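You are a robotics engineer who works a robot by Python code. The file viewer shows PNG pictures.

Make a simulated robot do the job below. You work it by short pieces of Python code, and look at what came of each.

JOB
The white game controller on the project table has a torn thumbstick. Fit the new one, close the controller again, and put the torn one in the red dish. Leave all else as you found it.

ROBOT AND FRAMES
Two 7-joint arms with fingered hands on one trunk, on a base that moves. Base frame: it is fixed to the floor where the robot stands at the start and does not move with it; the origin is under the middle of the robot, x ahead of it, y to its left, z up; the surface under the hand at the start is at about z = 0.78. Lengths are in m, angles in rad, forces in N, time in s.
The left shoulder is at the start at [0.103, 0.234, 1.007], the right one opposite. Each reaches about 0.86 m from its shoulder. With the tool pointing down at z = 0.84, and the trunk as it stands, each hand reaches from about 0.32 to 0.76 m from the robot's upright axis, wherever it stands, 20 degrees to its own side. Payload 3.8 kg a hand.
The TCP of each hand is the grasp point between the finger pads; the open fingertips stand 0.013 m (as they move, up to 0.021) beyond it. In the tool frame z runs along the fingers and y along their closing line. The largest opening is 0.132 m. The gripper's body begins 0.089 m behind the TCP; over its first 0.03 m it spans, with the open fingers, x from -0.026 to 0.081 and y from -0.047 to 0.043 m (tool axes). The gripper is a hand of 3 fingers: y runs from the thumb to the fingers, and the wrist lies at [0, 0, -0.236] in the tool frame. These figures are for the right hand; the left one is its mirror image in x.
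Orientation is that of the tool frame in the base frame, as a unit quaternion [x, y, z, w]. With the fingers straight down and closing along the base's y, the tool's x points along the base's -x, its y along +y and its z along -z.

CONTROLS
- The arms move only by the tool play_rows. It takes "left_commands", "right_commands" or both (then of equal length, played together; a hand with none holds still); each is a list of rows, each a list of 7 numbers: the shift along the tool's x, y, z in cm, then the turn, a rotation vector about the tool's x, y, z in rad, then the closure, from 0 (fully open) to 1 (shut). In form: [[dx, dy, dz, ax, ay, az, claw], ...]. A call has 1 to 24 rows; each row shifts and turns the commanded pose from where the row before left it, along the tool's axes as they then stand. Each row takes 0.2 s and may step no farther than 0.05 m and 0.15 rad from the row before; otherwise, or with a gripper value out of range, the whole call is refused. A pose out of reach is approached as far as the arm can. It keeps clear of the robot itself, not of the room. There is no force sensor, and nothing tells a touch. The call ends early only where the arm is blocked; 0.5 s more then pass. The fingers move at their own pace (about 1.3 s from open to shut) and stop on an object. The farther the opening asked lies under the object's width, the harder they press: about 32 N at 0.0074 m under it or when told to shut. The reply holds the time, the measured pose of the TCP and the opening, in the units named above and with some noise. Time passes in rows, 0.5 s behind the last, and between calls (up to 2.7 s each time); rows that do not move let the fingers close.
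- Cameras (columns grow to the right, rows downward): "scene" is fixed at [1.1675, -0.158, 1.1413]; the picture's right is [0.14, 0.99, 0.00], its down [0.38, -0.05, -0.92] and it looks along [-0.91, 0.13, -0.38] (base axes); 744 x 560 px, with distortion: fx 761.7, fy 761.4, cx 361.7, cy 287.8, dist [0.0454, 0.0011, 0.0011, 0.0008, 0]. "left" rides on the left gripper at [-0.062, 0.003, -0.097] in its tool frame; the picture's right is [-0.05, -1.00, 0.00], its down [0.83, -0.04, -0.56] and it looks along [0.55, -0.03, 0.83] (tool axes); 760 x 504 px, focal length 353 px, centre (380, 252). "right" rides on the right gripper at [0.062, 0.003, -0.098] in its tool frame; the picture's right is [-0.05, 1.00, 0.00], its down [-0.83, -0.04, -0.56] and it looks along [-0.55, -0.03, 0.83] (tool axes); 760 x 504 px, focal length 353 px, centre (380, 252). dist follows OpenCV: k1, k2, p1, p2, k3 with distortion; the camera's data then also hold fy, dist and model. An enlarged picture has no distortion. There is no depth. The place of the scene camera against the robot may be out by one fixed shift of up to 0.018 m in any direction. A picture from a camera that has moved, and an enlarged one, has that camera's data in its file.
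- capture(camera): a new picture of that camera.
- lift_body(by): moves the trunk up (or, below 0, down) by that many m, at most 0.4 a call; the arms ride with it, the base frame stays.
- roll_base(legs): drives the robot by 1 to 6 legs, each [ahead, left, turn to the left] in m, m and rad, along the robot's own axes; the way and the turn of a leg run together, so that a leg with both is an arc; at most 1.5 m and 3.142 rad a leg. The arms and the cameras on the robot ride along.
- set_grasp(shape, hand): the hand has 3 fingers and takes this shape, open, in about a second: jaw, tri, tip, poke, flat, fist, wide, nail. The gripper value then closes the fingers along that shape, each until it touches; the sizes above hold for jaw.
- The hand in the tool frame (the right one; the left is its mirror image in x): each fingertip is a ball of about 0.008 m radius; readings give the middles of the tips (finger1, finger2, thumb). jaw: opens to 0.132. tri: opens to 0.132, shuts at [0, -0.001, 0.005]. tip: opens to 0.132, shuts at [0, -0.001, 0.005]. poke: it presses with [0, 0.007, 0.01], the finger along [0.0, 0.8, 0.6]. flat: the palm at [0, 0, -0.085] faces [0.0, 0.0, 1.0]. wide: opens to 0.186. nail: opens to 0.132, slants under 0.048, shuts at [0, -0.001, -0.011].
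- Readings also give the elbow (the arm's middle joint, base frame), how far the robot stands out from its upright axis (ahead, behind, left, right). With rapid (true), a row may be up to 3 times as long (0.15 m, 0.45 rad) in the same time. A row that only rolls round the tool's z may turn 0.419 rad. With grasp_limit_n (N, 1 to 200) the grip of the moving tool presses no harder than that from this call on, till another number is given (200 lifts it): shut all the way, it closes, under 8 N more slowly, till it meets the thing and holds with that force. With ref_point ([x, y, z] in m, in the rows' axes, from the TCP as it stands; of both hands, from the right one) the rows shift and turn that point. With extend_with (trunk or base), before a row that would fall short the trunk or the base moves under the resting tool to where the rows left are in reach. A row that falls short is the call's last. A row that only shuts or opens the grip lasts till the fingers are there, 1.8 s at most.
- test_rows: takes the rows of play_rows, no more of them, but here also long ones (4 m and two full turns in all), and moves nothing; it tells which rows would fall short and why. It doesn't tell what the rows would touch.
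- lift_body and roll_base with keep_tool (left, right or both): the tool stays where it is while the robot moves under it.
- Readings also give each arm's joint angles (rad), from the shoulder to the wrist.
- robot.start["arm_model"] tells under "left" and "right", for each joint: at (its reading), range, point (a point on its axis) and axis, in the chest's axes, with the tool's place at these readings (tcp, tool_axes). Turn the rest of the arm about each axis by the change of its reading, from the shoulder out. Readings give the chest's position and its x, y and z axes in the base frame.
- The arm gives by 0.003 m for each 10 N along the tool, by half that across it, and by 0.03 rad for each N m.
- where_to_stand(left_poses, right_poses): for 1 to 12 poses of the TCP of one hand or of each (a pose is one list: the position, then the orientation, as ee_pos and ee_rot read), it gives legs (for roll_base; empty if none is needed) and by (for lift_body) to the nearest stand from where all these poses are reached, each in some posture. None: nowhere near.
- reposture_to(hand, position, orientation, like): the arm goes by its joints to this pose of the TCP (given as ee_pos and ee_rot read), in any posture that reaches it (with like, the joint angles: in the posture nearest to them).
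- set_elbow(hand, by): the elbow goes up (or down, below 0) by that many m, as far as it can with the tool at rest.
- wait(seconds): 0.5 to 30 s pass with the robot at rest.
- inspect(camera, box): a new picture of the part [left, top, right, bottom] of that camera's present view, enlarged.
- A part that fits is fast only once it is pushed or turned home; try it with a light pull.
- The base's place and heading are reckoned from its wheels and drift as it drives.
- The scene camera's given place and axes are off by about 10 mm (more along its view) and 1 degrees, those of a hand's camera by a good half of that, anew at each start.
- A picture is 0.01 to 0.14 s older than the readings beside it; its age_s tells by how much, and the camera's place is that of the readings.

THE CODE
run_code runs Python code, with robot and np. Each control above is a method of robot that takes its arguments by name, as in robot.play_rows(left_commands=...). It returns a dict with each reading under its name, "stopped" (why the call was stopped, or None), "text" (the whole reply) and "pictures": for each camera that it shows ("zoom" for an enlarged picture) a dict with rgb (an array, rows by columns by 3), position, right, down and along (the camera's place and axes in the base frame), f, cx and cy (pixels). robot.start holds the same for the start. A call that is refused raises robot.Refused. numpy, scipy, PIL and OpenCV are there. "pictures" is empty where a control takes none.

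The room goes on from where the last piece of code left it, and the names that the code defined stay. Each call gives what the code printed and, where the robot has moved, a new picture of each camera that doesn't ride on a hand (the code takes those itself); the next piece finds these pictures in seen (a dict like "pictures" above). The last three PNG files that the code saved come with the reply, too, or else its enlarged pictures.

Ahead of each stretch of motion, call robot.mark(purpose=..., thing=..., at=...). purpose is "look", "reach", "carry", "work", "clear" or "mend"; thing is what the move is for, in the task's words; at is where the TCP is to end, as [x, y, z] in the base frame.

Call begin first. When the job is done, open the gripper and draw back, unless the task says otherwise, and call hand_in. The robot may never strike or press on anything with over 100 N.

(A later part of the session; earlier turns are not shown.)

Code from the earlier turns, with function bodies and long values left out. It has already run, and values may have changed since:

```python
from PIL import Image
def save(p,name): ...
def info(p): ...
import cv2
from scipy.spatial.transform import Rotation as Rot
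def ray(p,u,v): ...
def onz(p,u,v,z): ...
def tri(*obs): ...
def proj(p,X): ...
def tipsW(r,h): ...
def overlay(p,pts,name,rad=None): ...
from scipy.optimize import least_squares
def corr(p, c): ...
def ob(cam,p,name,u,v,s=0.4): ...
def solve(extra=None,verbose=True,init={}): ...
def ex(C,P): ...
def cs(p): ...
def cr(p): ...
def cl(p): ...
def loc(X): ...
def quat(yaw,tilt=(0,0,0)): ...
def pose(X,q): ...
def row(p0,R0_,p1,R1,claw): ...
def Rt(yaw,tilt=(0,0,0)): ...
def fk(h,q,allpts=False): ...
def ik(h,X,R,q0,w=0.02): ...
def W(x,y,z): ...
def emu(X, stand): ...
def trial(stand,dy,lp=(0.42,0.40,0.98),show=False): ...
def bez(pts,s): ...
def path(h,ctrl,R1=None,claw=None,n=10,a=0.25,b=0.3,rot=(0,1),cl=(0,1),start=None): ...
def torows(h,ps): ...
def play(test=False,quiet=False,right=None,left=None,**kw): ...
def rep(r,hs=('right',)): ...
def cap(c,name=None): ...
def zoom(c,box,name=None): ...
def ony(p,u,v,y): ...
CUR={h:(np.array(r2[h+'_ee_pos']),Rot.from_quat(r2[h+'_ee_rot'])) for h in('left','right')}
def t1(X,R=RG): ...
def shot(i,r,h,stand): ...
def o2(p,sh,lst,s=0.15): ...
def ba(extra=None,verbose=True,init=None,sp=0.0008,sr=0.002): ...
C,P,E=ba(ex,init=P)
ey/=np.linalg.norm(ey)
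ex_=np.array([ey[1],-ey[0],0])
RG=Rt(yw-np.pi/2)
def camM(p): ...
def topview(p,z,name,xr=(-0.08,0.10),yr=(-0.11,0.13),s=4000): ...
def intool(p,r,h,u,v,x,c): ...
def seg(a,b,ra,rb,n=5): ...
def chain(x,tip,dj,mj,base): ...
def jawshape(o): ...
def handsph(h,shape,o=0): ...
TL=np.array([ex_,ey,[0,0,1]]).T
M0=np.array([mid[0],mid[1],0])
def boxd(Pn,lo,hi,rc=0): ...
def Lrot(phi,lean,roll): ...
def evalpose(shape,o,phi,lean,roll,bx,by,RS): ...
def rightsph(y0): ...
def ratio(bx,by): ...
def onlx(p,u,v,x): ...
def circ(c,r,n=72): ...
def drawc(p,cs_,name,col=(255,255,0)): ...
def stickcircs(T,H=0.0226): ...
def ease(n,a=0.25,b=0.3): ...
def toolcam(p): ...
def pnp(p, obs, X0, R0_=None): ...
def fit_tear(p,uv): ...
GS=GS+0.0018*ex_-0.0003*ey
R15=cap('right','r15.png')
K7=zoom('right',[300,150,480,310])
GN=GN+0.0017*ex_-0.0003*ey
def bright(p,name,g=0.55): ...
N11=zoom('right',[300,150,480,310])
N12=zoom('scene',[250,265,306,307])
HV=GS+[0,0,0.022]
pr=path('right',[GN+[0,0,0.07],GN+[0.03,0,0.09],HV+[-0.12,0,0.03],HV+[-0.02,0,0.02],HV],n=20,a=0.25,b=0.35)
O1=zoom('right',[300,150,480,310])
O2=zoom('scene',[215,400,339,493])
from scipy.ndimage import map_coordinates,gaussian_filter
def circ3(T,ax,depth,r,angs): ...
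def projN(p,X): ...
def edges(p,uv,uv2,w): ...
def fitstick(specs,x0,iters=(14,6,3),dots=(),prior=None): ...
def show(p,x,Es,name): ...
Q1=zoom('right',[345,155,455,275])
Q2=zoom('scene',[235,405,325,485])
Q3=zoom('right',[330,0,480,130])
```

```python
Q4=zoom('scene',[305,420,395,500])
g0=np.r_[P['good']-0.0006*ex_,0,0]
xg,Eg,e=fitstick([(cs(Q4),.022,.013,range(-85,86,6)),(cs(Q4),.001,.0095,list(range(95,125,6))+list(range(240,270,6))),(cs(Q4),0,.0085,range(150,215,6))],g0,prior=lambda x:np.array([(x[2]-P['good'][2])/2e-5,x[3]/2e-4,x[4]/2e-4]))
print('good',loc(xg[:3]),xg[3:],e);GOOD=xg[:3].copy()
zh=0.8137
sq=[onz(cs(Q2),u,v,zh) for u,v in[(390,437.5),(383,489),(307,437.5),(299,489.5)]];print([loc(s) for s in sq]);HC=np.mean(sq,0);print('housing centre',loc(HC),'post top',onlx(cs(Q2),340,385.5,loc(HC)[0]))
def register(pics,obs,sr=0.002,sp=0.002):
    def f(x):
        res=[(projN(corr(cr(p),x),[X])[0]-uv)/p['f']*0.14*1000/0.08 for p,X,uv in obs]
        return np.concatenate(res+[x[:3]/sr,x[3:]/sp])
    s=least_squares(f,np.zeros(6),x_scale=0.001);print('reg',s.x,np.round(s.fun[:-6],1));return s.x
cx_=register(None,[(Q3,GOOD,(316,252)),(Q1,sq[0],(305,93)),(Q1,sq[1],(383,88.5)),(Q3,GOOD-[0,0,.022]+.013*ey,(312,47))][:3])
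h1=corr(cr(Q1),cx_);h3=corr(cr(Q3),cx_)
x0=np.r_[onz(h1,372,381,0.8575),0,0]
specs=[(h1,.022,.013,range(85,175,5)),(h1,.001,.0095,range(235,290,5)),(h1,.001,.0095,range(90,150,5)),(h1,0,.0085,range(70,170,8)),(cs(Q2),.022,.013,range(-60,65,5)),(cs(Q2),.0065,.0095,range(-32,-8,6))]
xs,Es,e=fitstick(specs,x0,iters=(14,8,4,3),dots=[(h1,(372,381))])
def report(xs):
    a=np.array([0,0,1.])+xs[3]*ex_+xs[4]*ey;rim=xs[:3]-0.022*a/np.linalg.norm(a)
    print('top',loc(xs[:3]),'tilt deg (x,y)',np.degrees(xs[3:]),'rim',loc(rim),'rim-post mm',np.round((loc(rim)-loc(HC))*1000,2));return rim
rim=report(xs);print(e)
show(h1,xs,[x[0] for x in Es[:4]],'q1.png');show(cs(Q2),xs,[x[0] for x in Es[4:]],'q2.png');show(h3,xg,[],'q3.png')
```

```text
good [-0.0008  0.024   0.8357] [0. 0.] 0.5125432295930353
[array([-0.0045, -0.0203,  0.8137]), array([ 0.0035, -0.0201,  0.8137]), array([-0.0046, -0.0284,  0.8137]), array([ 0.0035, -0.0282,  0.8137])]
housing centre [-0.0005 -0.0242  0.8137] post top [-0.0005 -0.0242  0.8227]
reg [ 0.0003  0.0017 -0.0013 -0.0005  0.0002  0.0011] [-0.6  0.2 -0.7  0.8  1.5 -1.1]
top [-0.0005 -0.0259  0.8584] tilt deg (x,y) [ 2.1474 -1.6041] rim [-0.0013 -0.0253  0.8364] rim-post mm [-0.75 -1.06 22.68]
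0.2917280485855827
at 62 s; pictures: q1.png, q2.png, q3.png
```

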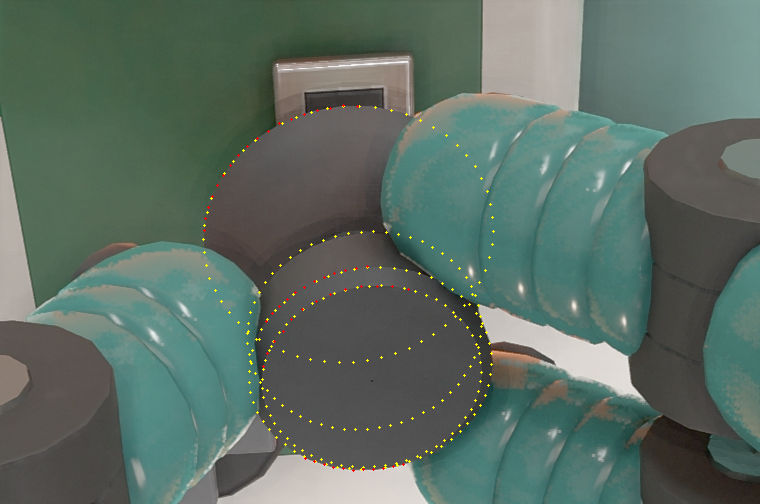

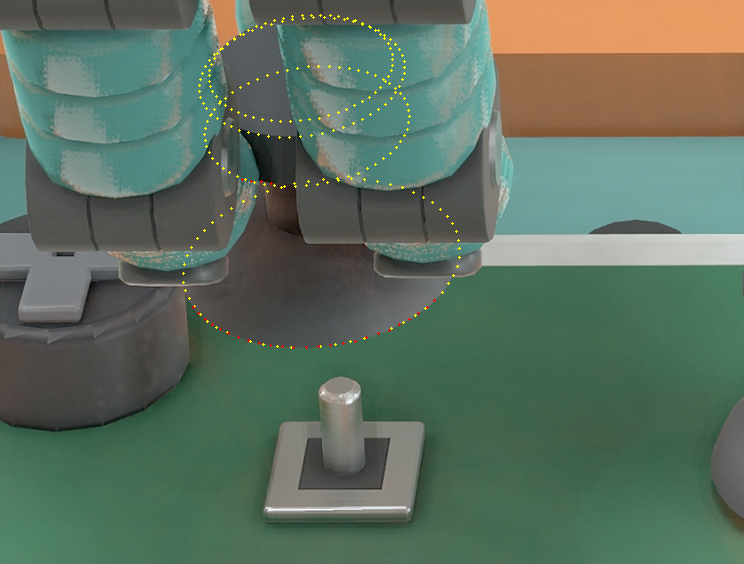

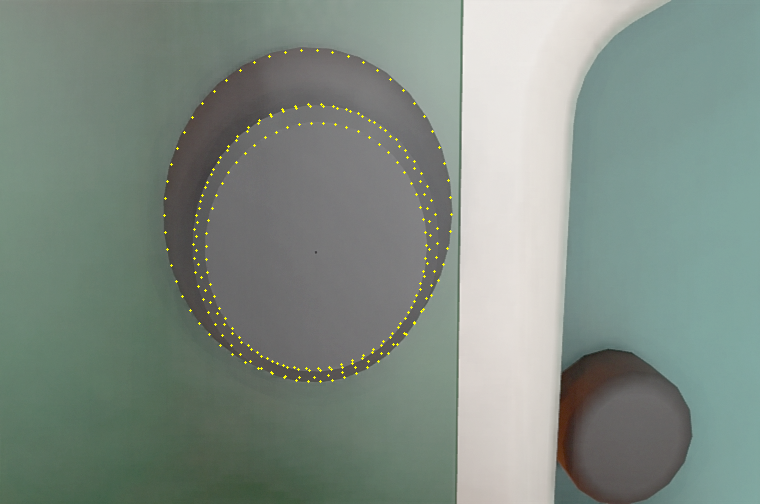

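```python
def align(xs,dz_to,gain=1.0):
    a=np.array([0,0,1.])+xs[3]*ex_+xs[4]*ey;a/=np.linalg.norm(a);rim=xs[:3]-0.022*a
    dR=Rot.from_rotvec(gain*np.cross(a,[0,0,1.]));p,R=CUR['right']
    tgt=HC+[0,0,dz_to]
    return tgt+dR.apply(p-rim),dR*R
X1,RI=align(xs,0.011);print(loc(X1),loc(CUR['right'][0]))
pr=path('right',[X1+[0,0,0.006],X1],RI,n=5,a=0.2,b=0.5,rot=(0,0.7))
r24=play(right=pr)
Q1=zoom('right',[345,155,455,275]);Q2=zoom('scene',[235,405,325,485]);Q3=zoom('right',[330,0,480,130]);bright(Q1,'q1.png');bright(Q2,'q2.png');bright(Q3,'q3.png')
```

```text
[-0.0008 -0.0215  0.8468] [-0.0007 -0.0231  0.8585]
t 63.2 stopped None base [0.046, -0.0445, 0.0] chest [0.1013, -0.0447, 1.0087]
right pos [0.7403, -0.1484, 0.8458] err mm [-0.9 -0.5 -1. ] rot err [-0.0045  0.     -0.0018] open 0.0103 tips [[0.0122, 0.0124, 0.0057], [-0.0122, 0.013, 0.0059], [-0.0004, -0.0138, 0.0043]] q [2.189, 0.583, -1.297, 0.689, 1.557, -1.67, 0.747]
at 63 s; pictures: scene, q1.png, q2.png, q3.png
```

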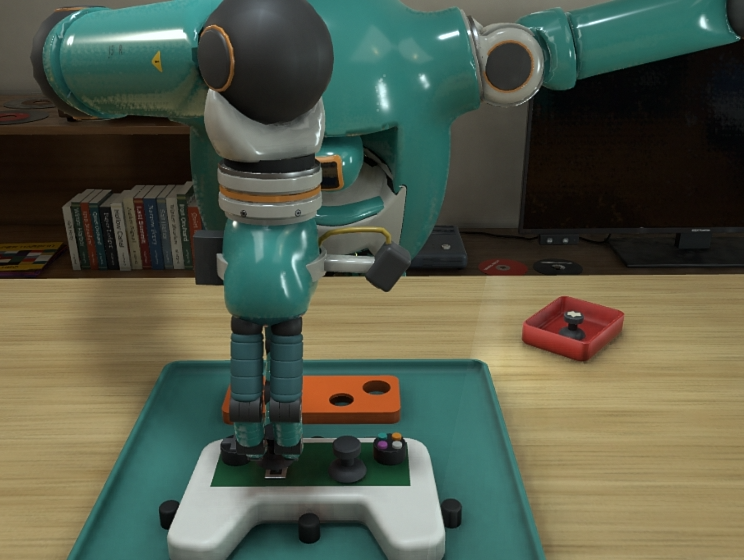

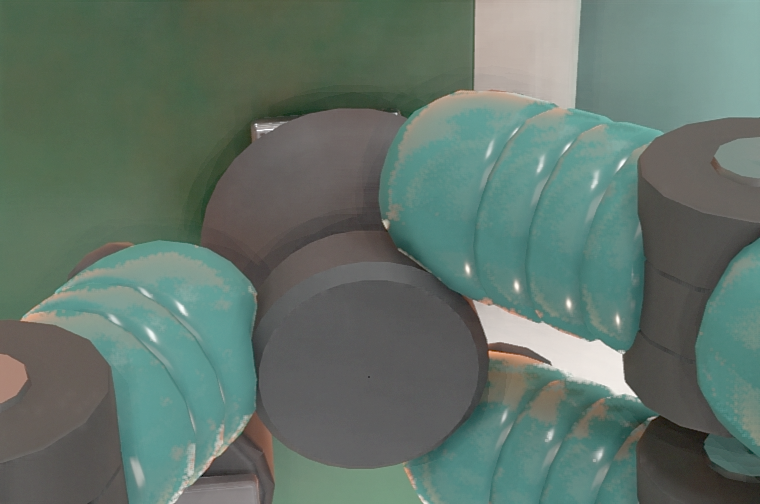

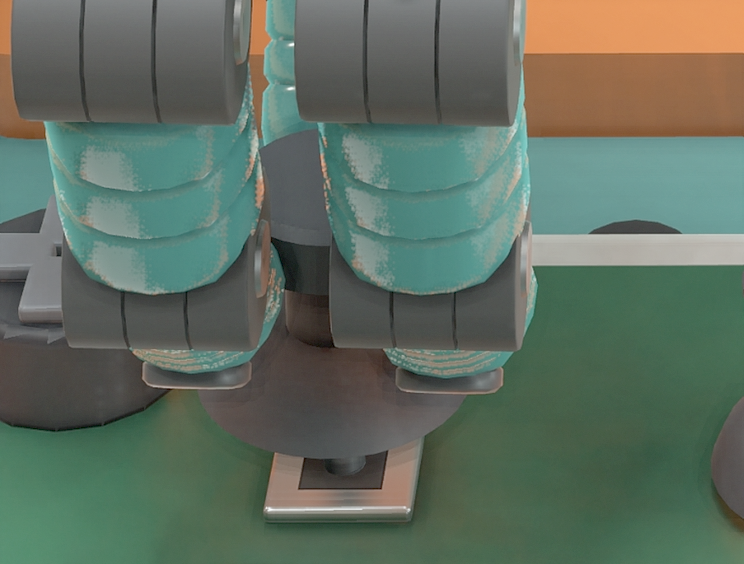

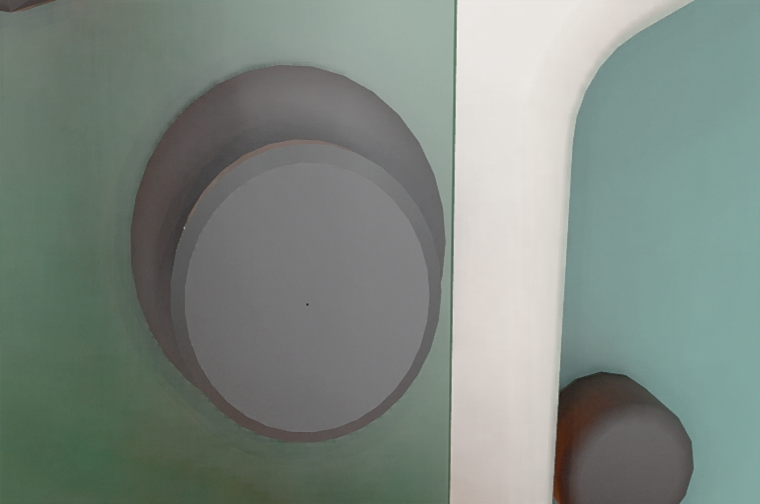

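```python
BL=[onz(h3,463.5,5,0.8115),onz(h3,457,495,0.8115),onz(h1,482.5,10,0.8115),onz(h1,482,85,0.8115)];print([loc(b) for b in BL])
bl=np.polyfit([loc(b)[1] for b in BL],[loc(b)[0] for b in BL],1)
def register2(p3,dot,linepts,sr=0.002,sp=0.002):
    x=np.zeros(6);angs=np.r_[np.arange(30,215,8.),np.arange(0,30,8.)];up=np.array([0,0,1.]);e=None
    for w in(0,8,3):
        if w: q=corr(cr(p3),x);e,n=edges(q,projN(q,circ3(GOOD,up,.022,.013,angs)),projN(q,circ3(GOOD,up,.022,.013,angs+1)),w)
        def f(x):
            q=corr(cr(p3),x);res=[(projN(q,[GOOD])[0]-dot)/0.7]
            if e is not None: res.append(((projN(q,circ3(GOOD,up,.022,.013,angs))-e)*n).sum(1)/2)
            for p,u,v in linepts:
                l=loc(onz(corr(cr(p),x),u,v,0.8115));res.append([(l[0]-np.polyval(bl,l[1]))/0.00008])
            return np.concatenate(res+[x[:3]/sr,x[3:]/sp])
        s=least_squares(f,x,x_scale=0.001,loss='soft_l1');x=s.x
    print('reg',x,np.abs(s.fun).max().round(1));return x
cx_=register2(Q3,(307,304),[(Q3,457,5),(Q3,450,495),(Q1,475.5,10),(Q1,474,80)])
h1=corr(cr(Q1),cx_)
x0=np.r_[onz(h1,369,377,0.8467),0,0]
specs=[(h1,.022,.013,range(85,175,5)),(h1,.001,.0095,range(235,290,5)),(h1,.001,.0095,range(90,150,5)),(h1,0,.0085,range(70,170,8)),(cs(Q2),.022,.013,range(-60,65,5)),(cs(Q2),.0065,.0095,range(-32,-8,6))]
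xs,Es,e=fitstick(specs,x0,iters=(14,8,4,3),dots=[(h1,(369,377))]);rim=report(xs);print(e)
show(h1,xs,[x[0] for x in Es[:4]],'q1.png');show(cs(Q2),xs,[x[0] for x in Es[4:]],'q2.png')
```

```text
[array([0.0134, 0.0394, 0.8115]), array([ 0.0135, -0.0015,  0.8115]), array([ 0.0135, -0.0135,  0.8115]), array([ 0.0136, -0.0214,  0.8115])]
reg [-0.0023  0.0023 -0.0004 -0.0012  0.0002  0.0019] 1.2
top [ 0.     -0.0235  0.8464] tilt deg (x,y) [-0.1427  2.2662] rim [ 0.0001 -0.0244  0.8244] rim-post mm [ 0.6  -0.15 10.72]
0.2976310631734697
at 63 s; pictures: q1.png, q2.png
```

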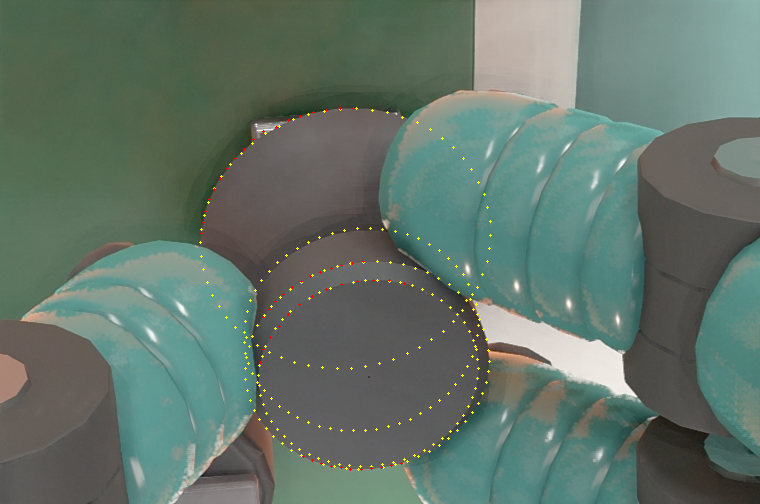

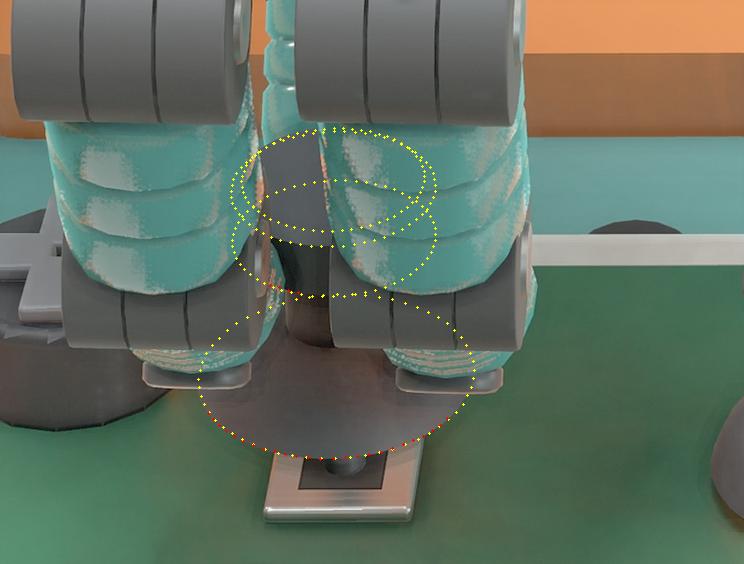

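```python
X2,RI=align(xs,0.004,gain=0.5)
robot.mark(purpose='work',thing='new thumbstick',at=[float(v) for v in X2-[0,0,0.004]])
pr=[(X2+[0,0,0.0062],RI,1.0)];pr+=path('right',[X2],None,n=5,a=0.3,b=0.3,start=pr[0])
r25=play(right=pr)
Q1=zoom('right',[345,155,455,275]);Q2=zoom('scene',[235,405,325,485]);Q3=zoom('right',[330,0,480,130]);bright(Q1,'q1.png');bright(Q2,'q2.png');bright(Q3,'q3.png')
```

```text
t 64.5 stopped None base [0.046, -0.0445, 0.0] chest [0.1011, -0.0446, 1.0087]
right pos [0.7387, -0.1497, 0.8407] err mm [-1.9 -1.6  0.6] rot err [-0.0005 -0.0042 -0.0014] open 0.0103 tips [[0.0122, 0.0124, 0.0057], [-0.0122, 0.013, 0.0059], [-0.0004, -0.0138, 0.0043]] q [2.169, 0.607, -1.283, 0.731, 1.56, -1.651, 0.763]
at 65 s; pictures: scene, q1.png, q2.png, q3.png
```

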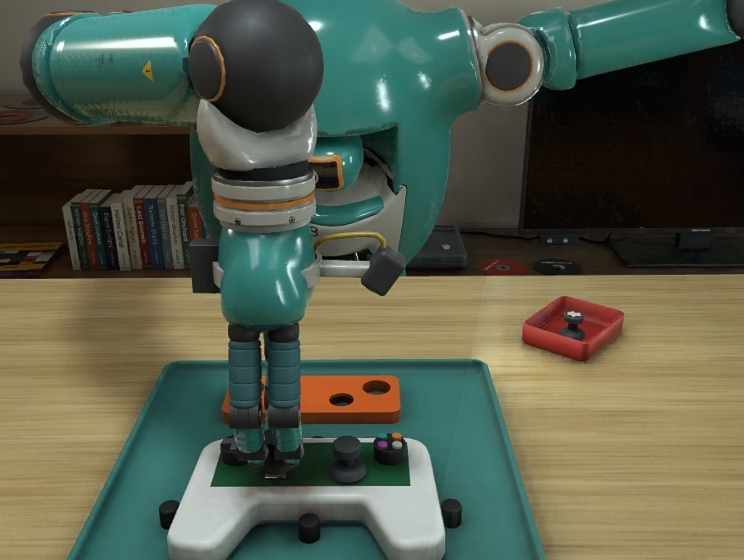

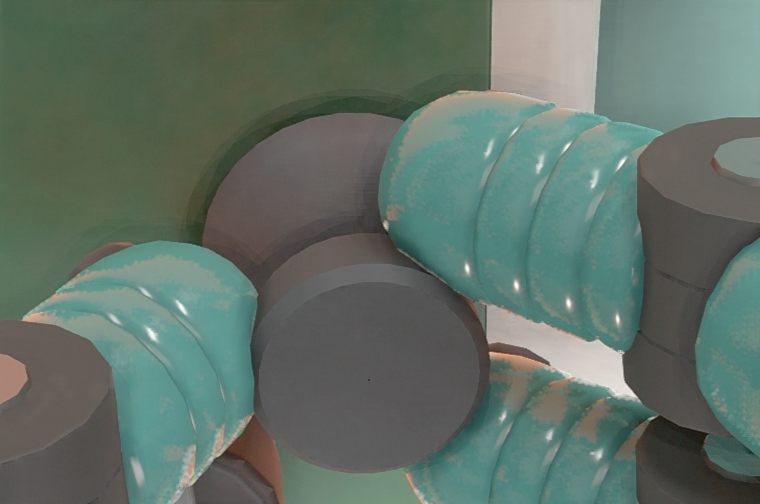

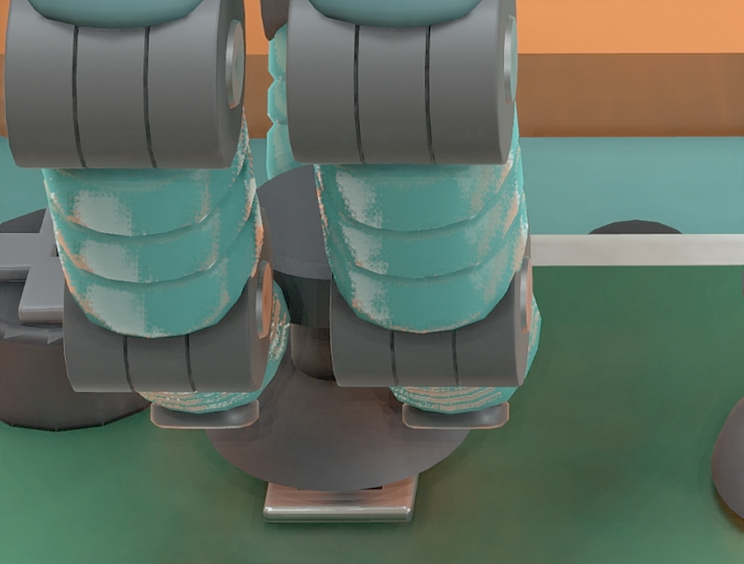

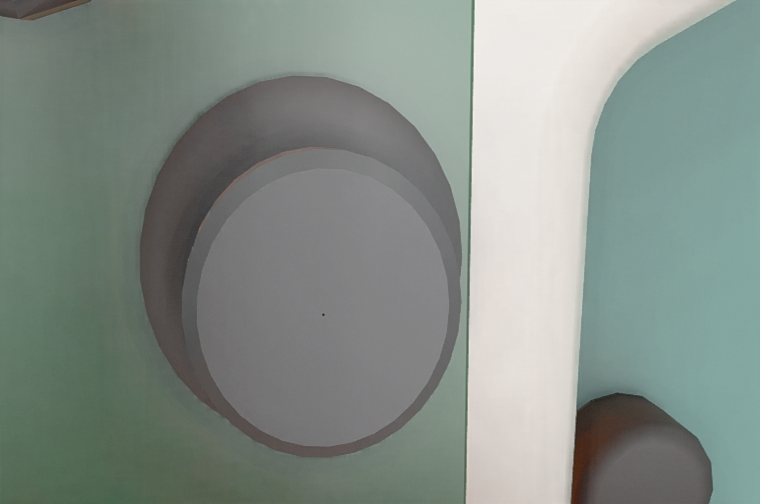

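```python
cx_=register2(Q3,(323,314.5),[(Q3,474,5),(Q3,467,495),(Q1,492.5,10),(Q1,491,80)])
h1=corr(cr(Q1),cx_)
def measure(h1,dot,z0):
    x0=np.r_[onz(h1,*dot,z0),0,0]
    specs=[(h1,.022,.013,range(85,175,5)),(h1,.001,.0095,range(235,290,5)),(h1,.001,.0095,range(90,150,5)),(h1,0,.0085,range(70,170,8)),(cs(Q2),.022,.013,range(-60,65,5)),(cs(Q2),.0065,.0095,range(-32,-8,6))]
    xs,Es,e=fitstick(specs,x0,iters=(14,8,4,3),dots=[(h1,dot)]);report(xs);print(e)
    show(h1,xs,[x[0] for x in Es[:4]],'q1.png');show(cs(Q2),xs,[x[0] for x in Es[4:]],'q2.png');return xs
xs=measure(h1,(369,380),0.8415)
```

```text
reg [-0.0025  0.0024 -0.0002 -0.0003 -0.0005  0.0018] 1.3
top [-0.0009 -0.0236  0.842 ] tilt deg (x,y) [-0.482  1.766] rim [-0.0007 -0.0242  0.82  ] rim-post mm [-0.16  0.01  6.32]
0.26312779756980376
at 65 s; pictures: q1.png, q2.png
```

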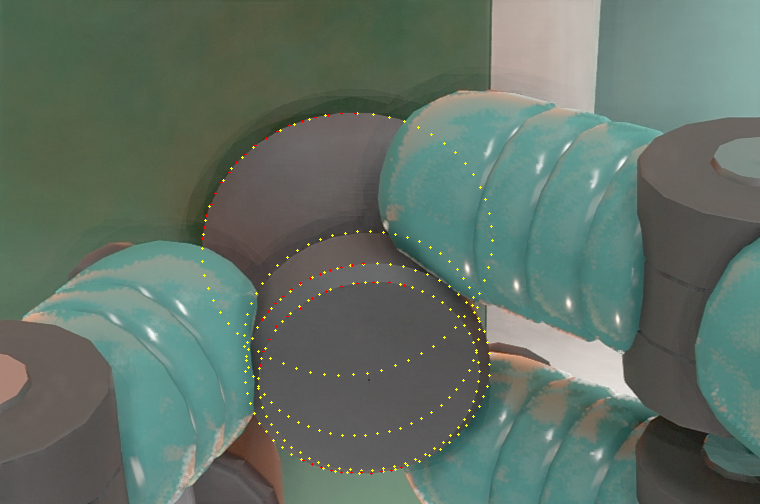

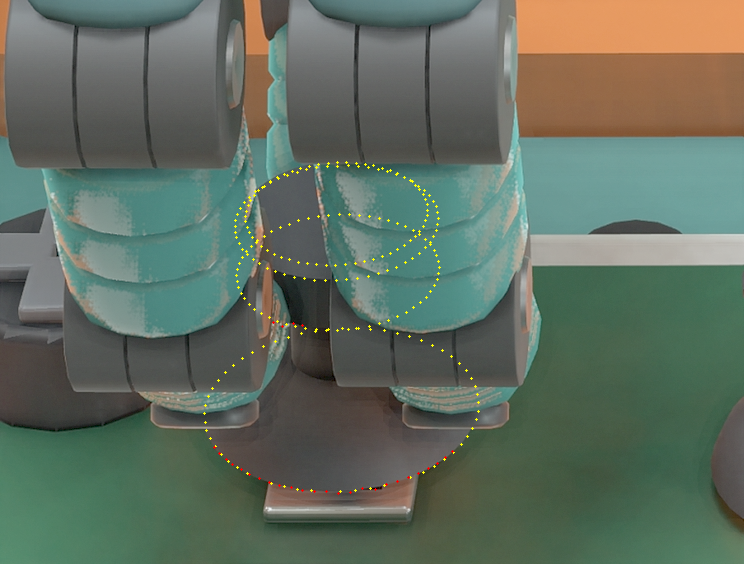

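```python
X3=X2-[0,0,0.010]
robot.mark(purpose='work',thing='new thumbstick',at=[float(v) for v in X2-[0,0,0.004]])
r26=play(right=path('right',[X3],None,n=7,a=0.3,b=0.3),grasp_limit_n=13)
Q1=zoom('right',[345,155,455,275]);Q2=zoom('scene',[235,405,325,485]);Q3=zoom('right',[330,0,480,130]);bright(Q1,'q1.png');bright(Q2,'q2.png');bright(Q3,'q3.png')
```

```text
t 66.1 stopped None base [0.046, -0.0445, 0.0] chest [0.1011, -0.0435, 1.0079]
right pos [0.7387, -0.1484, 0.8343] err mm [-1.9 -0.3  4.2] rot err [ 0.0008 -0.0057 -0.0014] open 0.0106 tips [[0.0118, 0.011, 0.0055], [-0.0115, 0.0109, 0.0035], [0.0004, -0.0128, 0.0044]] q [2.155, 0.611, -1.279, 0.745, 1.555, -1.639, 0.77]
at 66 s; pictures: scene, q1.png, q2.png, q3.png
```

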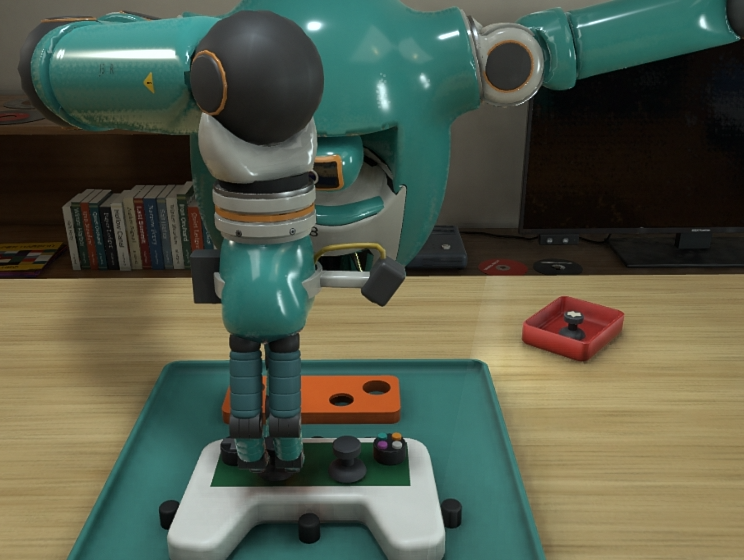

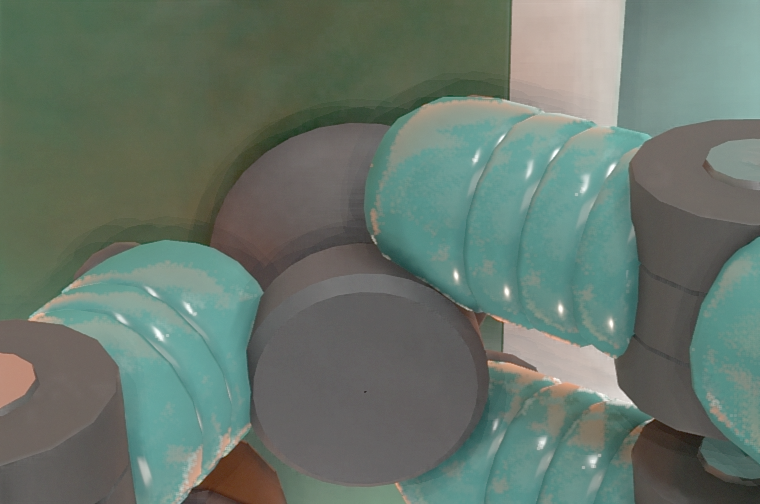

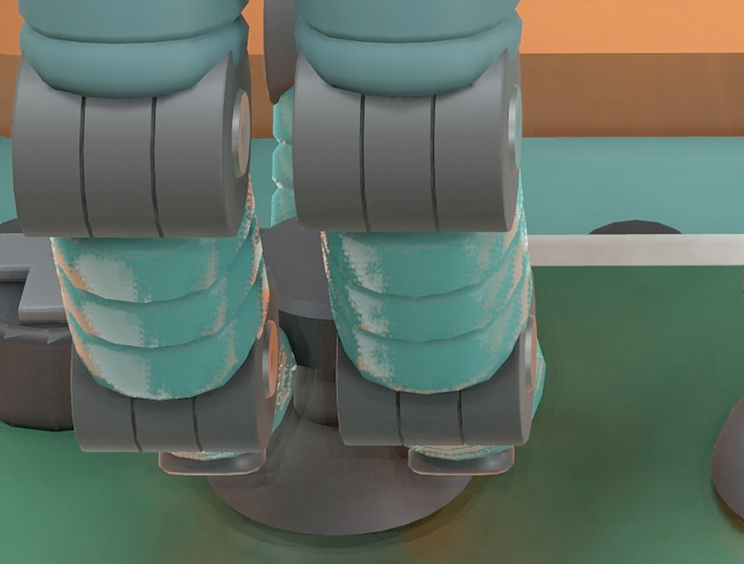

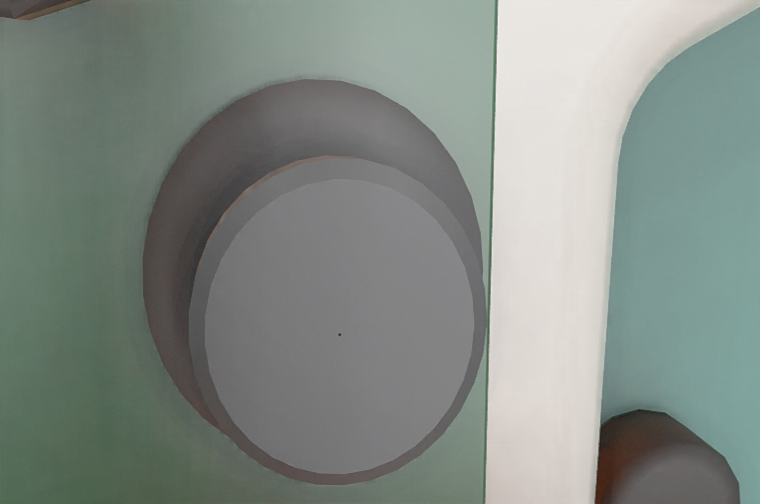

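```python
cx_=register2(Q3,(339.5,334.5),[(Q3,498,5),(Q3,487,495),(Q1,512,10),(Q1,510,80)])
h1=corr(cr(Q1),cx_)
xs=measure(h1,(365,392),0.8362)
```

```text
reg [-0.003   0.0015 -0.0008 -0.0008 -0.0003  0.0017] 1.5
top [-0.0018 -0.0233  0.8365] tilt deg (x,y) [-3.4363  2.7105] rim [-0.0005 -0.0244  0.8145] rim-post mm [ 0.07 -0.13  0.82]
0.2775385629887699
at 66 s; pictures: q1.png, q2.png
```

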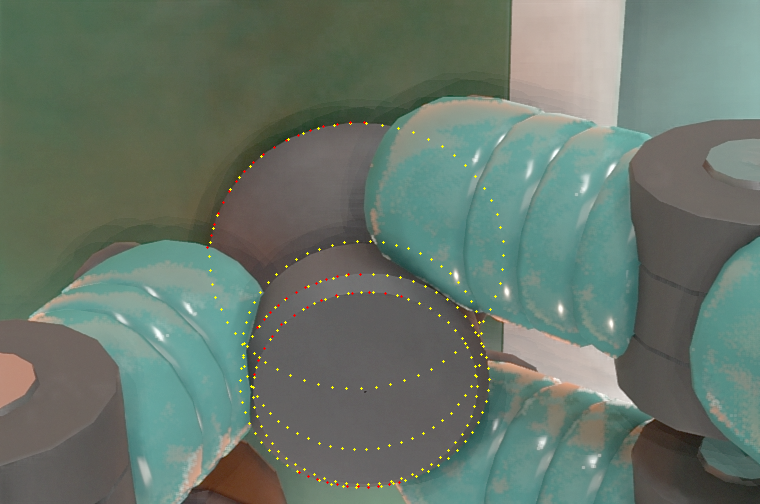

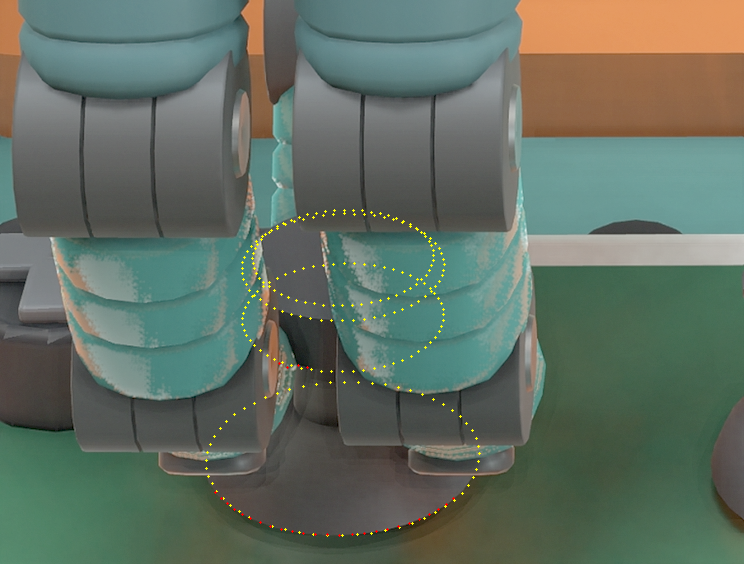

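```python
X4=X3+0.0014*ex_-0.0009*ey-[0,0,0.004]
r27=play(right=path('right',[X3+0.0014*ex_-0.0009*ey,X4],None,n=5,a=0.3,b=0.3))
Q1=zoom('right',[345,155,455,275]);Q2=zoom('scene',[235,405,325,485]);Q3=zoom('right',[330,0,480,130]);bright(Q1,'q1.png');bright(Q2,'q2.png');bright(Q3,'q3.png')
```

```text
t 67.3 stopped None base [0.046, -0.0445, 0.0] chest [0.1012, -0.0434, 1.0079]
right pos [0.7396, -0.1495, 0.8302] err mm [-2.2 -0.3  4.1] rot err [ 0.0046 -0.0103  0.0016] open 0.0113 tips [[0.012, 0.0092, 0.0047], [-0.0119, 0.0112, 0.0042], [0.0004, -0.0128, 0.0044]] q [2.149, 0.609, -1.278, 0.744, 1.552, -1.632, 0.766]
at 67 s; pictures: scene, q1.png, q2.png, q3.png
```

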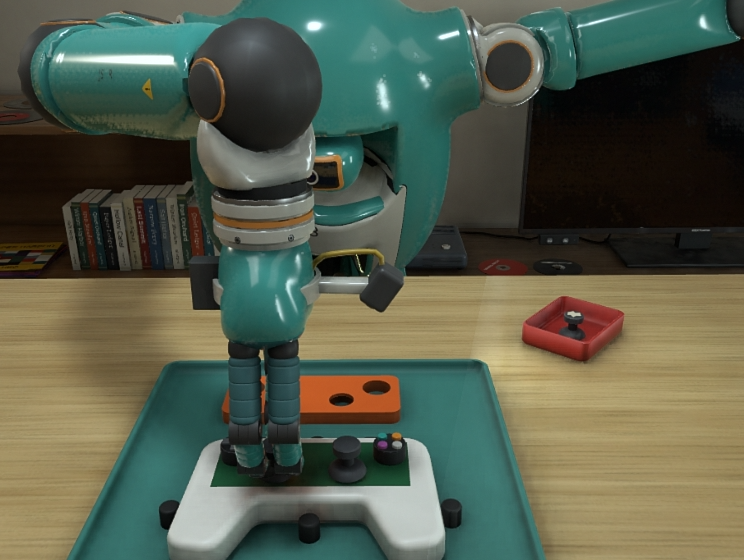

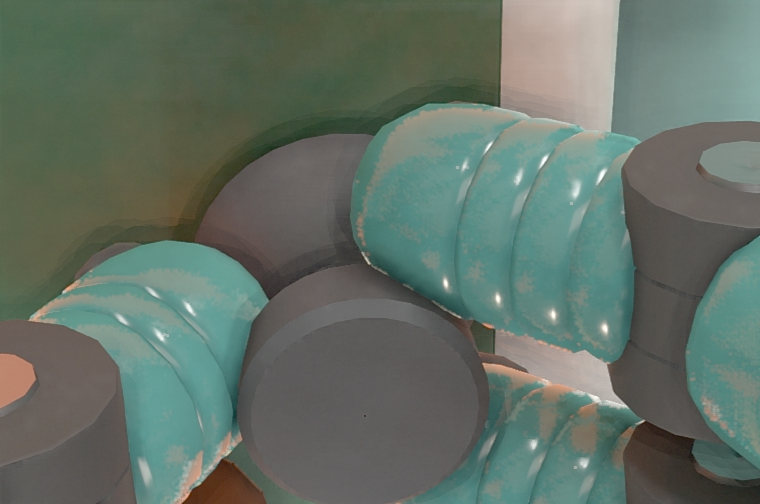

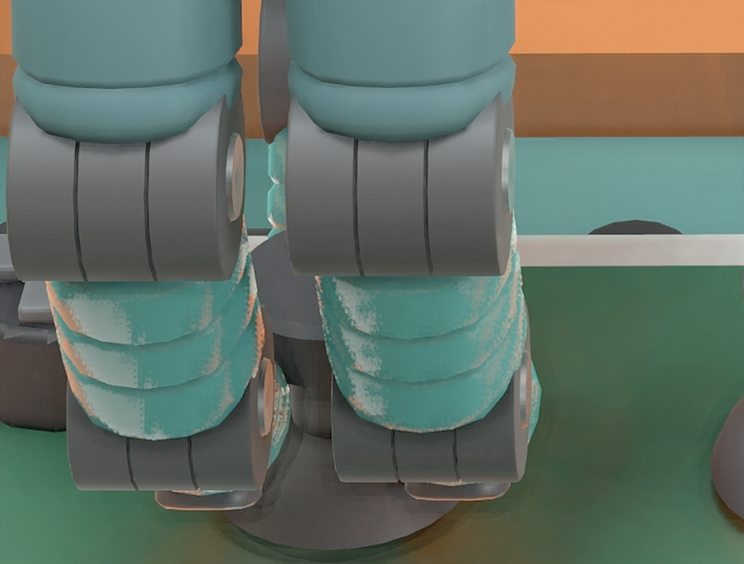

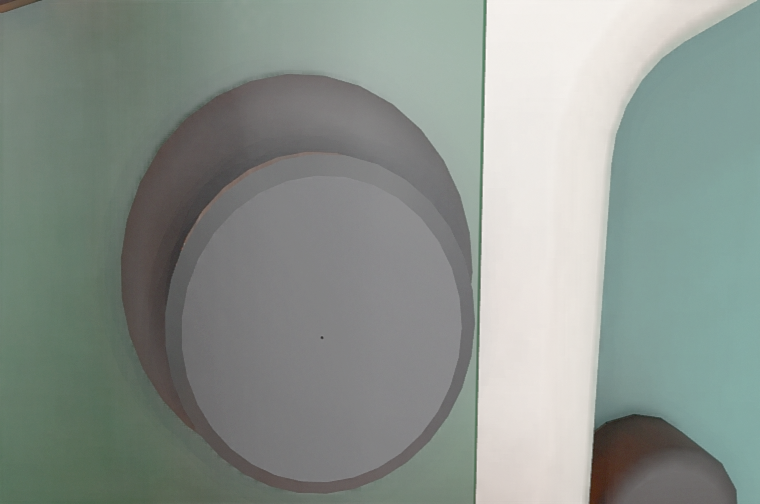

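```python
cx_=register2(Q3,(322,337.5),[(Q3,487,5),(Q3,476,495),(Q1,502,10),(Q1,500,80)])
h1=corr(cr(Q1),cx_)
def measure(h1,dot,z0,sa=range(-45,45,4),ca=range(235,290,5)):
    x0=np.r_[onz(h1,*dot,z0),0,0]
    specs=[(h1,.022,.013,range(88,165,5)),(h1,.001,.0095,ca),(h1,.001,.0095,range(90,150,5)),(h1,0,.0085,range(70,170,8)),(cs(Q2),.022,.013,sa),(cs(Q2),.0065,.0095,range(-32,-8,6))]
    xs,Es,e=fitstick(specs,x0,iters=(14,8,4,3),dots=[(h1,dot)]);report(xs);print(e)
    show(h1,xs,[x[0] for x in Es[:4]],'q1.png');show(cs(Q2),xs,[x[0] for x in Es[4:]],'q2.png');return xs
xs=measure(h1,(365,415.5),0.8357,ca=range(200,230,5))
```

```text
reg [-0.0037  0.003  -0.0005  0.0001 -0.0007  0.0012] 1.9
top [-0.0006 -0.0241  0.8356] tilt deg (x,y) [-0.02    0.3643] rim [-0.0005 -0.0243  0.8136] rim-post mm [-0.02 -0.03 -0.1 ]
0.2389042120970731
at 67 s; pictures: q1.png, q2.png
```

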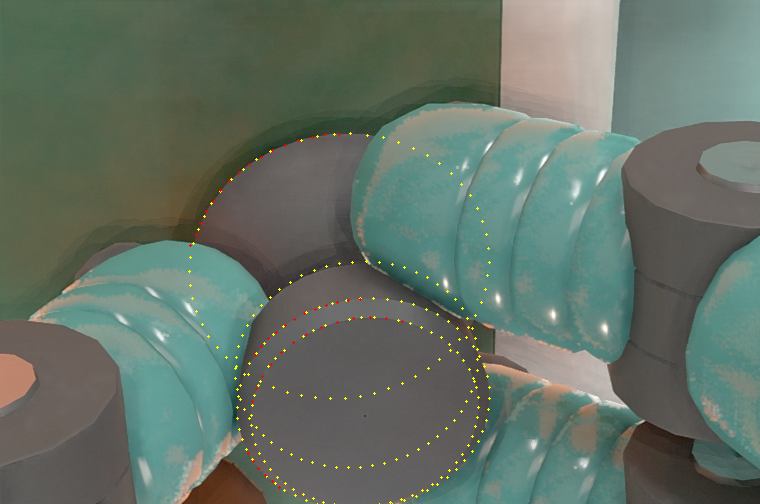

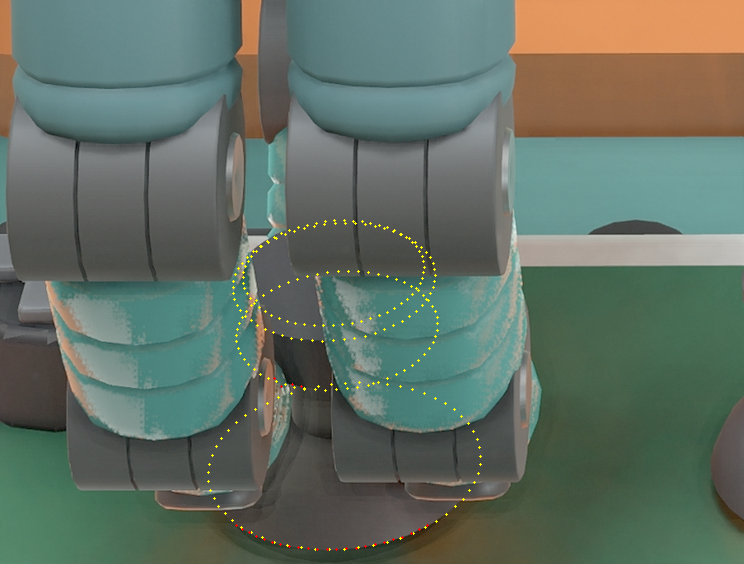

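```python
X5=X4.copy();X5[2]=0.8342
robot.mark(purpose='work',thing='new thumbstick',at=[float(v) for v in X5])
r28=play(right=path('right',[X5],None,n=4,a=0.3,b=0.4))
Q1=zoom('right',[345,160,455,280]);Q2=zoom('scene',[235,405,325,485]);Q3=zoom('right',[330,0,480,130]);bright(Q1,'q1.png');bright(Q2,'q2.png');bright(Q3,'q3.png')
```

```text
t 68.4 stopped None base [0.046, -0.0445, 0.0] chest [0.1007, -0.0441, 1.0084]
right pos [0.7411, -0.1506, 0.8314] err mm [-0.7 -1.4 -2.8] rot err [-0.0003 -0.0014 -0.0014] open 0.0111 tips [[0.012, 0.0092, 0.0047], [-0.0125, 0.0119, 0.0043], [0.0004, -0.0128, 0.0044]] q [2.152, 0.606, -1.276, 0.731, 1.55, -1.641, 0.761]
at 68 s; pictures: scene, q1.png, q2.png, q3.png
```

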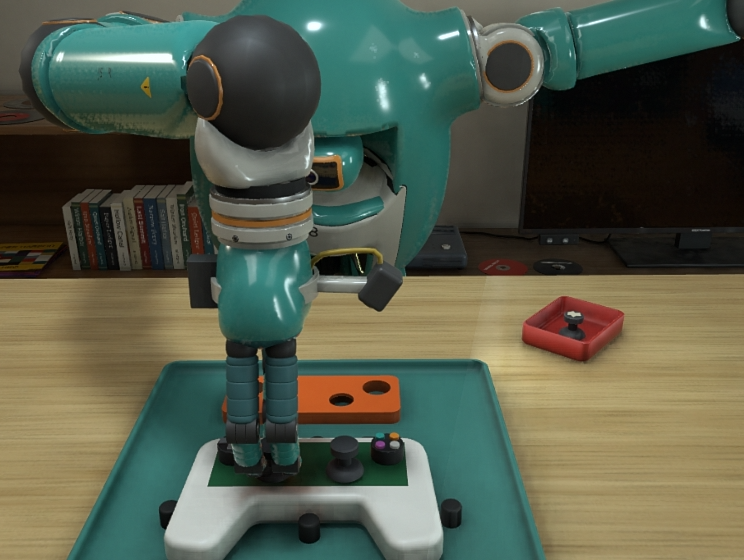

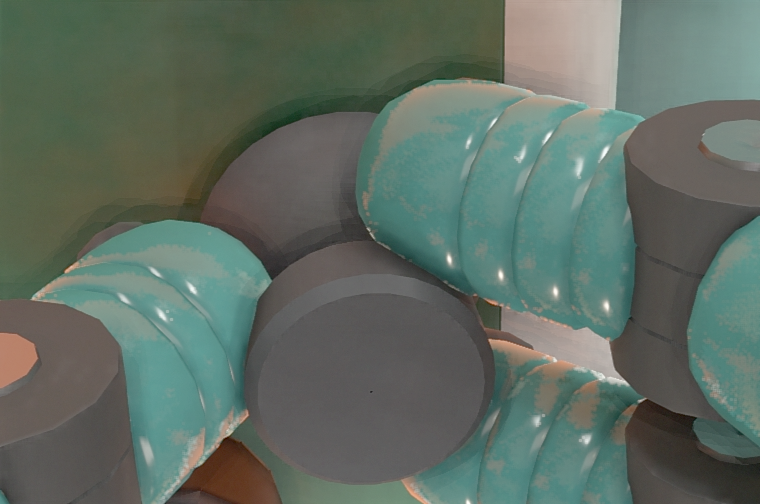

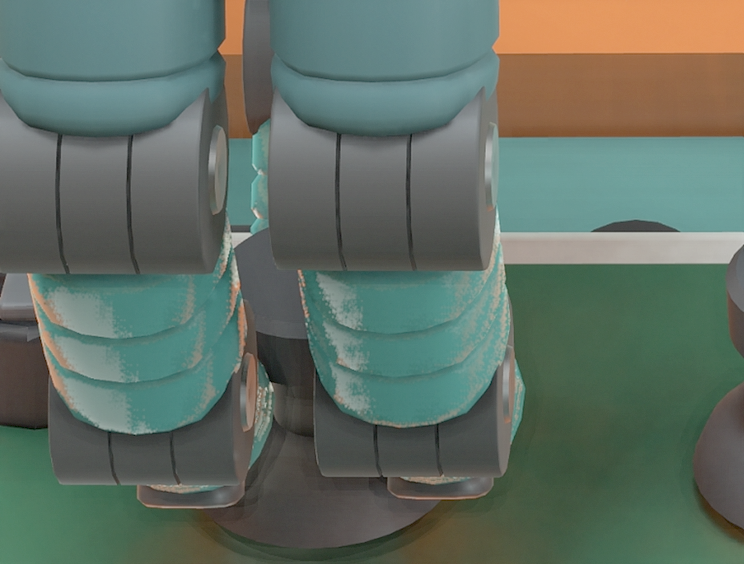

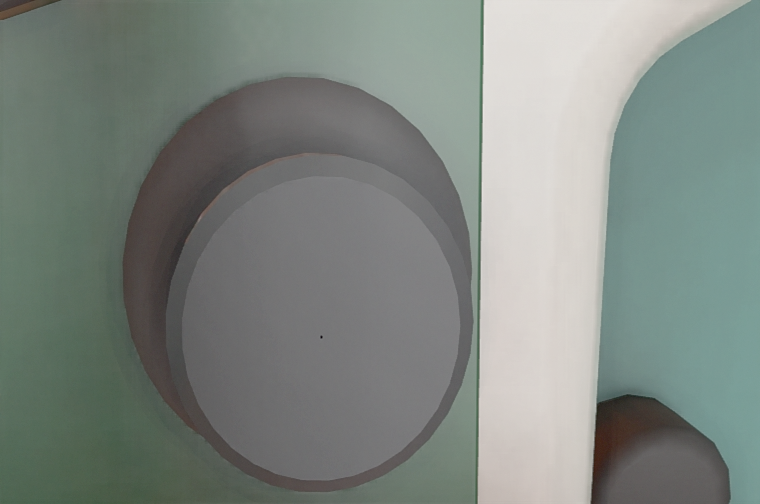

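```python
U1=zoom('scene',[210,360,410,440]);
def fitcirc(p,c0,r,angs=np.arange(0,360,10.),ws=(12,5,3),fixr=True):
    c=np.array(c0,float);up=np.array([0,0,1.])
    for w in ws:
        e,n=edges(p,projN(p,circ3(c,up,0,r,angs)),projN(p,circ3(c,up,0,r,angs+1)),w)
        f=lambda x:((projN(p,circ3(np.r_[x[:2],c[2]],up,0,r if fixr else x[2],angs))-e)*n).sum(1)
        s=least_squares(f,np.r_[c[:2],r],x_scale=.001,loss='soft_l1');c=np.r_[s.x[:2],c[2]];r=r if fixr else s.x[2]
    return c,r,np.median(np.abs(s.fun))
ZP=0.8008
hs=[]
for y,x,r in[(-.0533,-.019,.012),(-.024,0,.0103),(.024,0,.0103),(.0533,-.019,.012)]:
    c,rr,e=fitcirc(cs(U1),W(x-0.1135,y-0.0085,ZP),r,fixr=False,ws=(8,5,3));hs.append(loc(c));print(loc(c),rr,e)
hs=np.array(hs);print('yaw',np.degrees((hs[3,0]-hs[0,0])/(hs[3,1]-hs[0,1])))
drawc(cs(U1),[circ(W(h[0],h[1],ZP),r) for h,r in zip(hs,(.012,.0103,.0103,.012))],'u1.png')
print('hand R15',[loc(onz(cr(R15),u,v,ZP)) for u,v in[(104,96),(153,203),(141,254)]])
```

```text
[-0.132  -0.0621  0.8008] 0.011271551924339847 2.004989859440529
[-0.1142 -0.0328  0.8008] 0.009412453366063632 1.4892480361360927
[-0.112   0.0159  0.8008] 0.010186279260716954 0.02910132077580585
[-0.131   0.0449  0.8008] 0.011893122201592297 0.026936459747142462
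yaw 0.49582337017770955
hand R15 [array([-0.1146,  0.0165,  0.8008]), array([-0.1148, -0.0317,  0.8008]), array([-0.1334, -0.0605,  0.8008])]
at 68 s; pictures: u1.png
```

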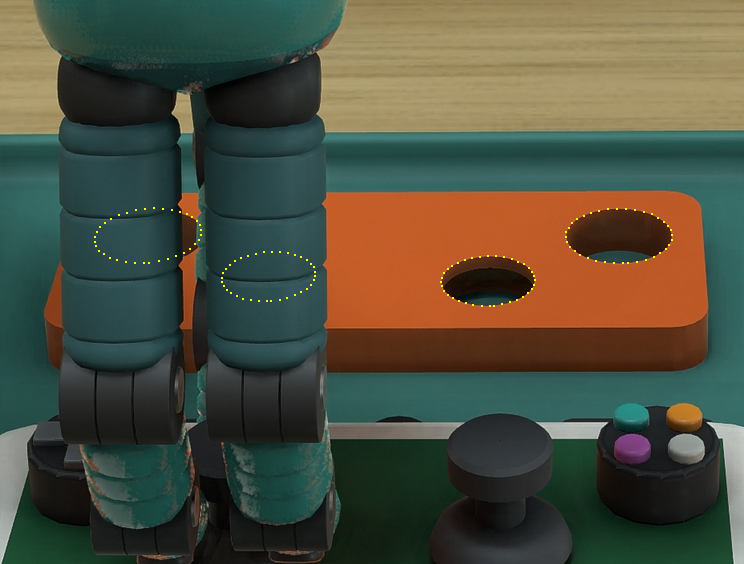

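```python
X6=X5-[0,0,0.002]
GP2=W(-0.1228,-0.0075,0.8012)
p0=[(X6,RI,1.0),(X6,RI,0.76)]
pa=path('right',[X6+[0,0,0.014]],n=3,a=0.6,b=0,start=p0[-1])
pb=path('right',[X6+[0,0,0.045],GP2+[0.03,0,0.085],GP2+[0,0,0.075],GP2+[0,0,0.04],GP2],RG,0.475,n=15,a=0.1,b=0.45,rot=(0.1,0.7),cl=(0.15,0.65),start=pa[-1])
pr=p0+pa+pb
for X,R,c in pr:
    S=handsph('right','jaw',0.132*(1-c));Pr=(R.apply(S[:,:3])+X-M0)@TL
    dc=min((boxd(Pr,lo,hi,rc)-S[:,3]).min() for lo,hi,rc in[([-.051,-.08,.79],[.025,.08,.8115],.005),([-.01,-.035,.81],[.009,-.016,.8357],.0095),([-.0095,.0125,.81],[.0095,.0335,.8357],.0095),([-.032,-.067,.81],[-.007,-.042,.825],.012),([-.062,-.007,.78],[-.047,.008,.80],.007),([-.19,-.1,.78],[-.18,.1,.796],0)])
    print(np.round(loc(X)*1000,1),round(c,2),round(dc,4))
play(test=True,right=pr)
```

```text
[  0.1 -22.6 832.2] 1.0 -0.0093
[  0.1 -22.6 832.2] 0.76 0.0062
[  0.1 -22.6 834.4] 0.76 0.0062
[  0.1 -22.6 839.8] 0.76 0.0062
[  0.1 -22.6 846.2] 0.76 0.007
[ -1.5 -22.3 852.5] 0.76 0.0113
[-13.5 -20.  863.2] 0.76 0.0158
[-28.4 -17.3 869.3] 0.73 0.0215
[-44.3 -14.7 872.8] 0.68 0.0252
[-60.4 -12.3 874.3] 0.62 0.0303
[-76.7 -10.3 873.6] 0.57 0.0371
[-92.6  -8.6 870. ] 0.52 0.0443
[-106.9   -7.6  862.1] 0.47 0.0395
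[-116.5   -7.3  849.6] 0.47 0.0321
[-120.7   -7.4  836.7] 0.47 0.0256
[-122.2   -7.4  825.3] 0.47 0.0189
[-122.7   -7.5  816. ] 0.47 0.0128
[-122.8   -7.5  808.9] 0.47 0.0084
[-122.8   -7.5  803.9] 0.47 0.0066
[-122.8   -7.5  801.2] 0.47 0.0058
right_commands 20 max step 1.64 0.005
every row is in reach
right fingertips at the last pose, as now bent (base frame): [[0.633, -0.105, 0.796], [0.631, -0.129, 0.796], [0.609, -0.113, 0.796]]
at 68 s; pictures: scene
```

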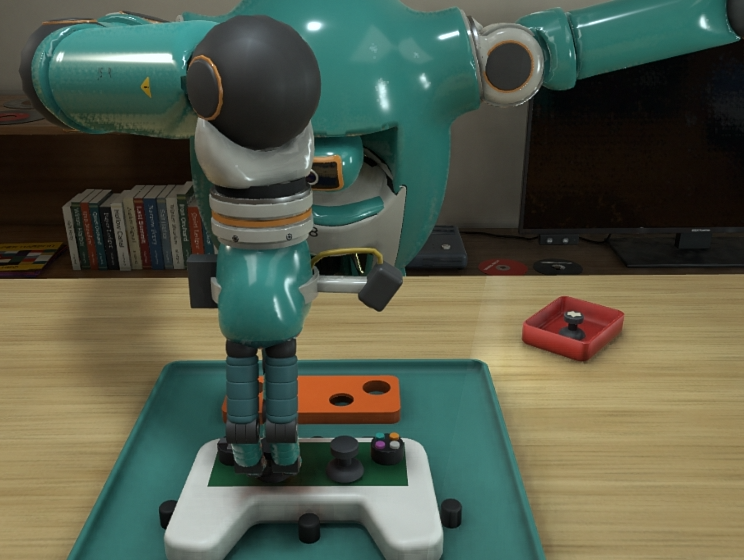

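```python
robot.mark(purpose='reach',thing='face plate of the white game controller',at=[float(v) for v in GP2])
r29=play(right=pr)
R29=cap('right','r29.png');V1=zoom('scene',[215,410,339,503],'v1.png');V2=zoom('scene',[300,410,424,503],'v2.png')
```

```text
t 73.7 stopped None base [0.046, -0.0445, 0.0] chest [0.101, -0.0435, 1.0037]
right pos [0.622, -0.1155, 0.8024] err mm [-1.  -0.9  1.2] rot err [-0.0007 -0.0085 -0.0002] open 0.0685 tips [[0.0114, 0.0428, 0.0055], [-0.0121, 0.043, 0.0055], [-0.0007, -0.0435, 0.0044]] q [2.082, 0.836, -1.302, 1.473, 1.628, -1.588, 1.264]
at 74 s; pictures: scene, r29.png, v1.png, v2.png
```

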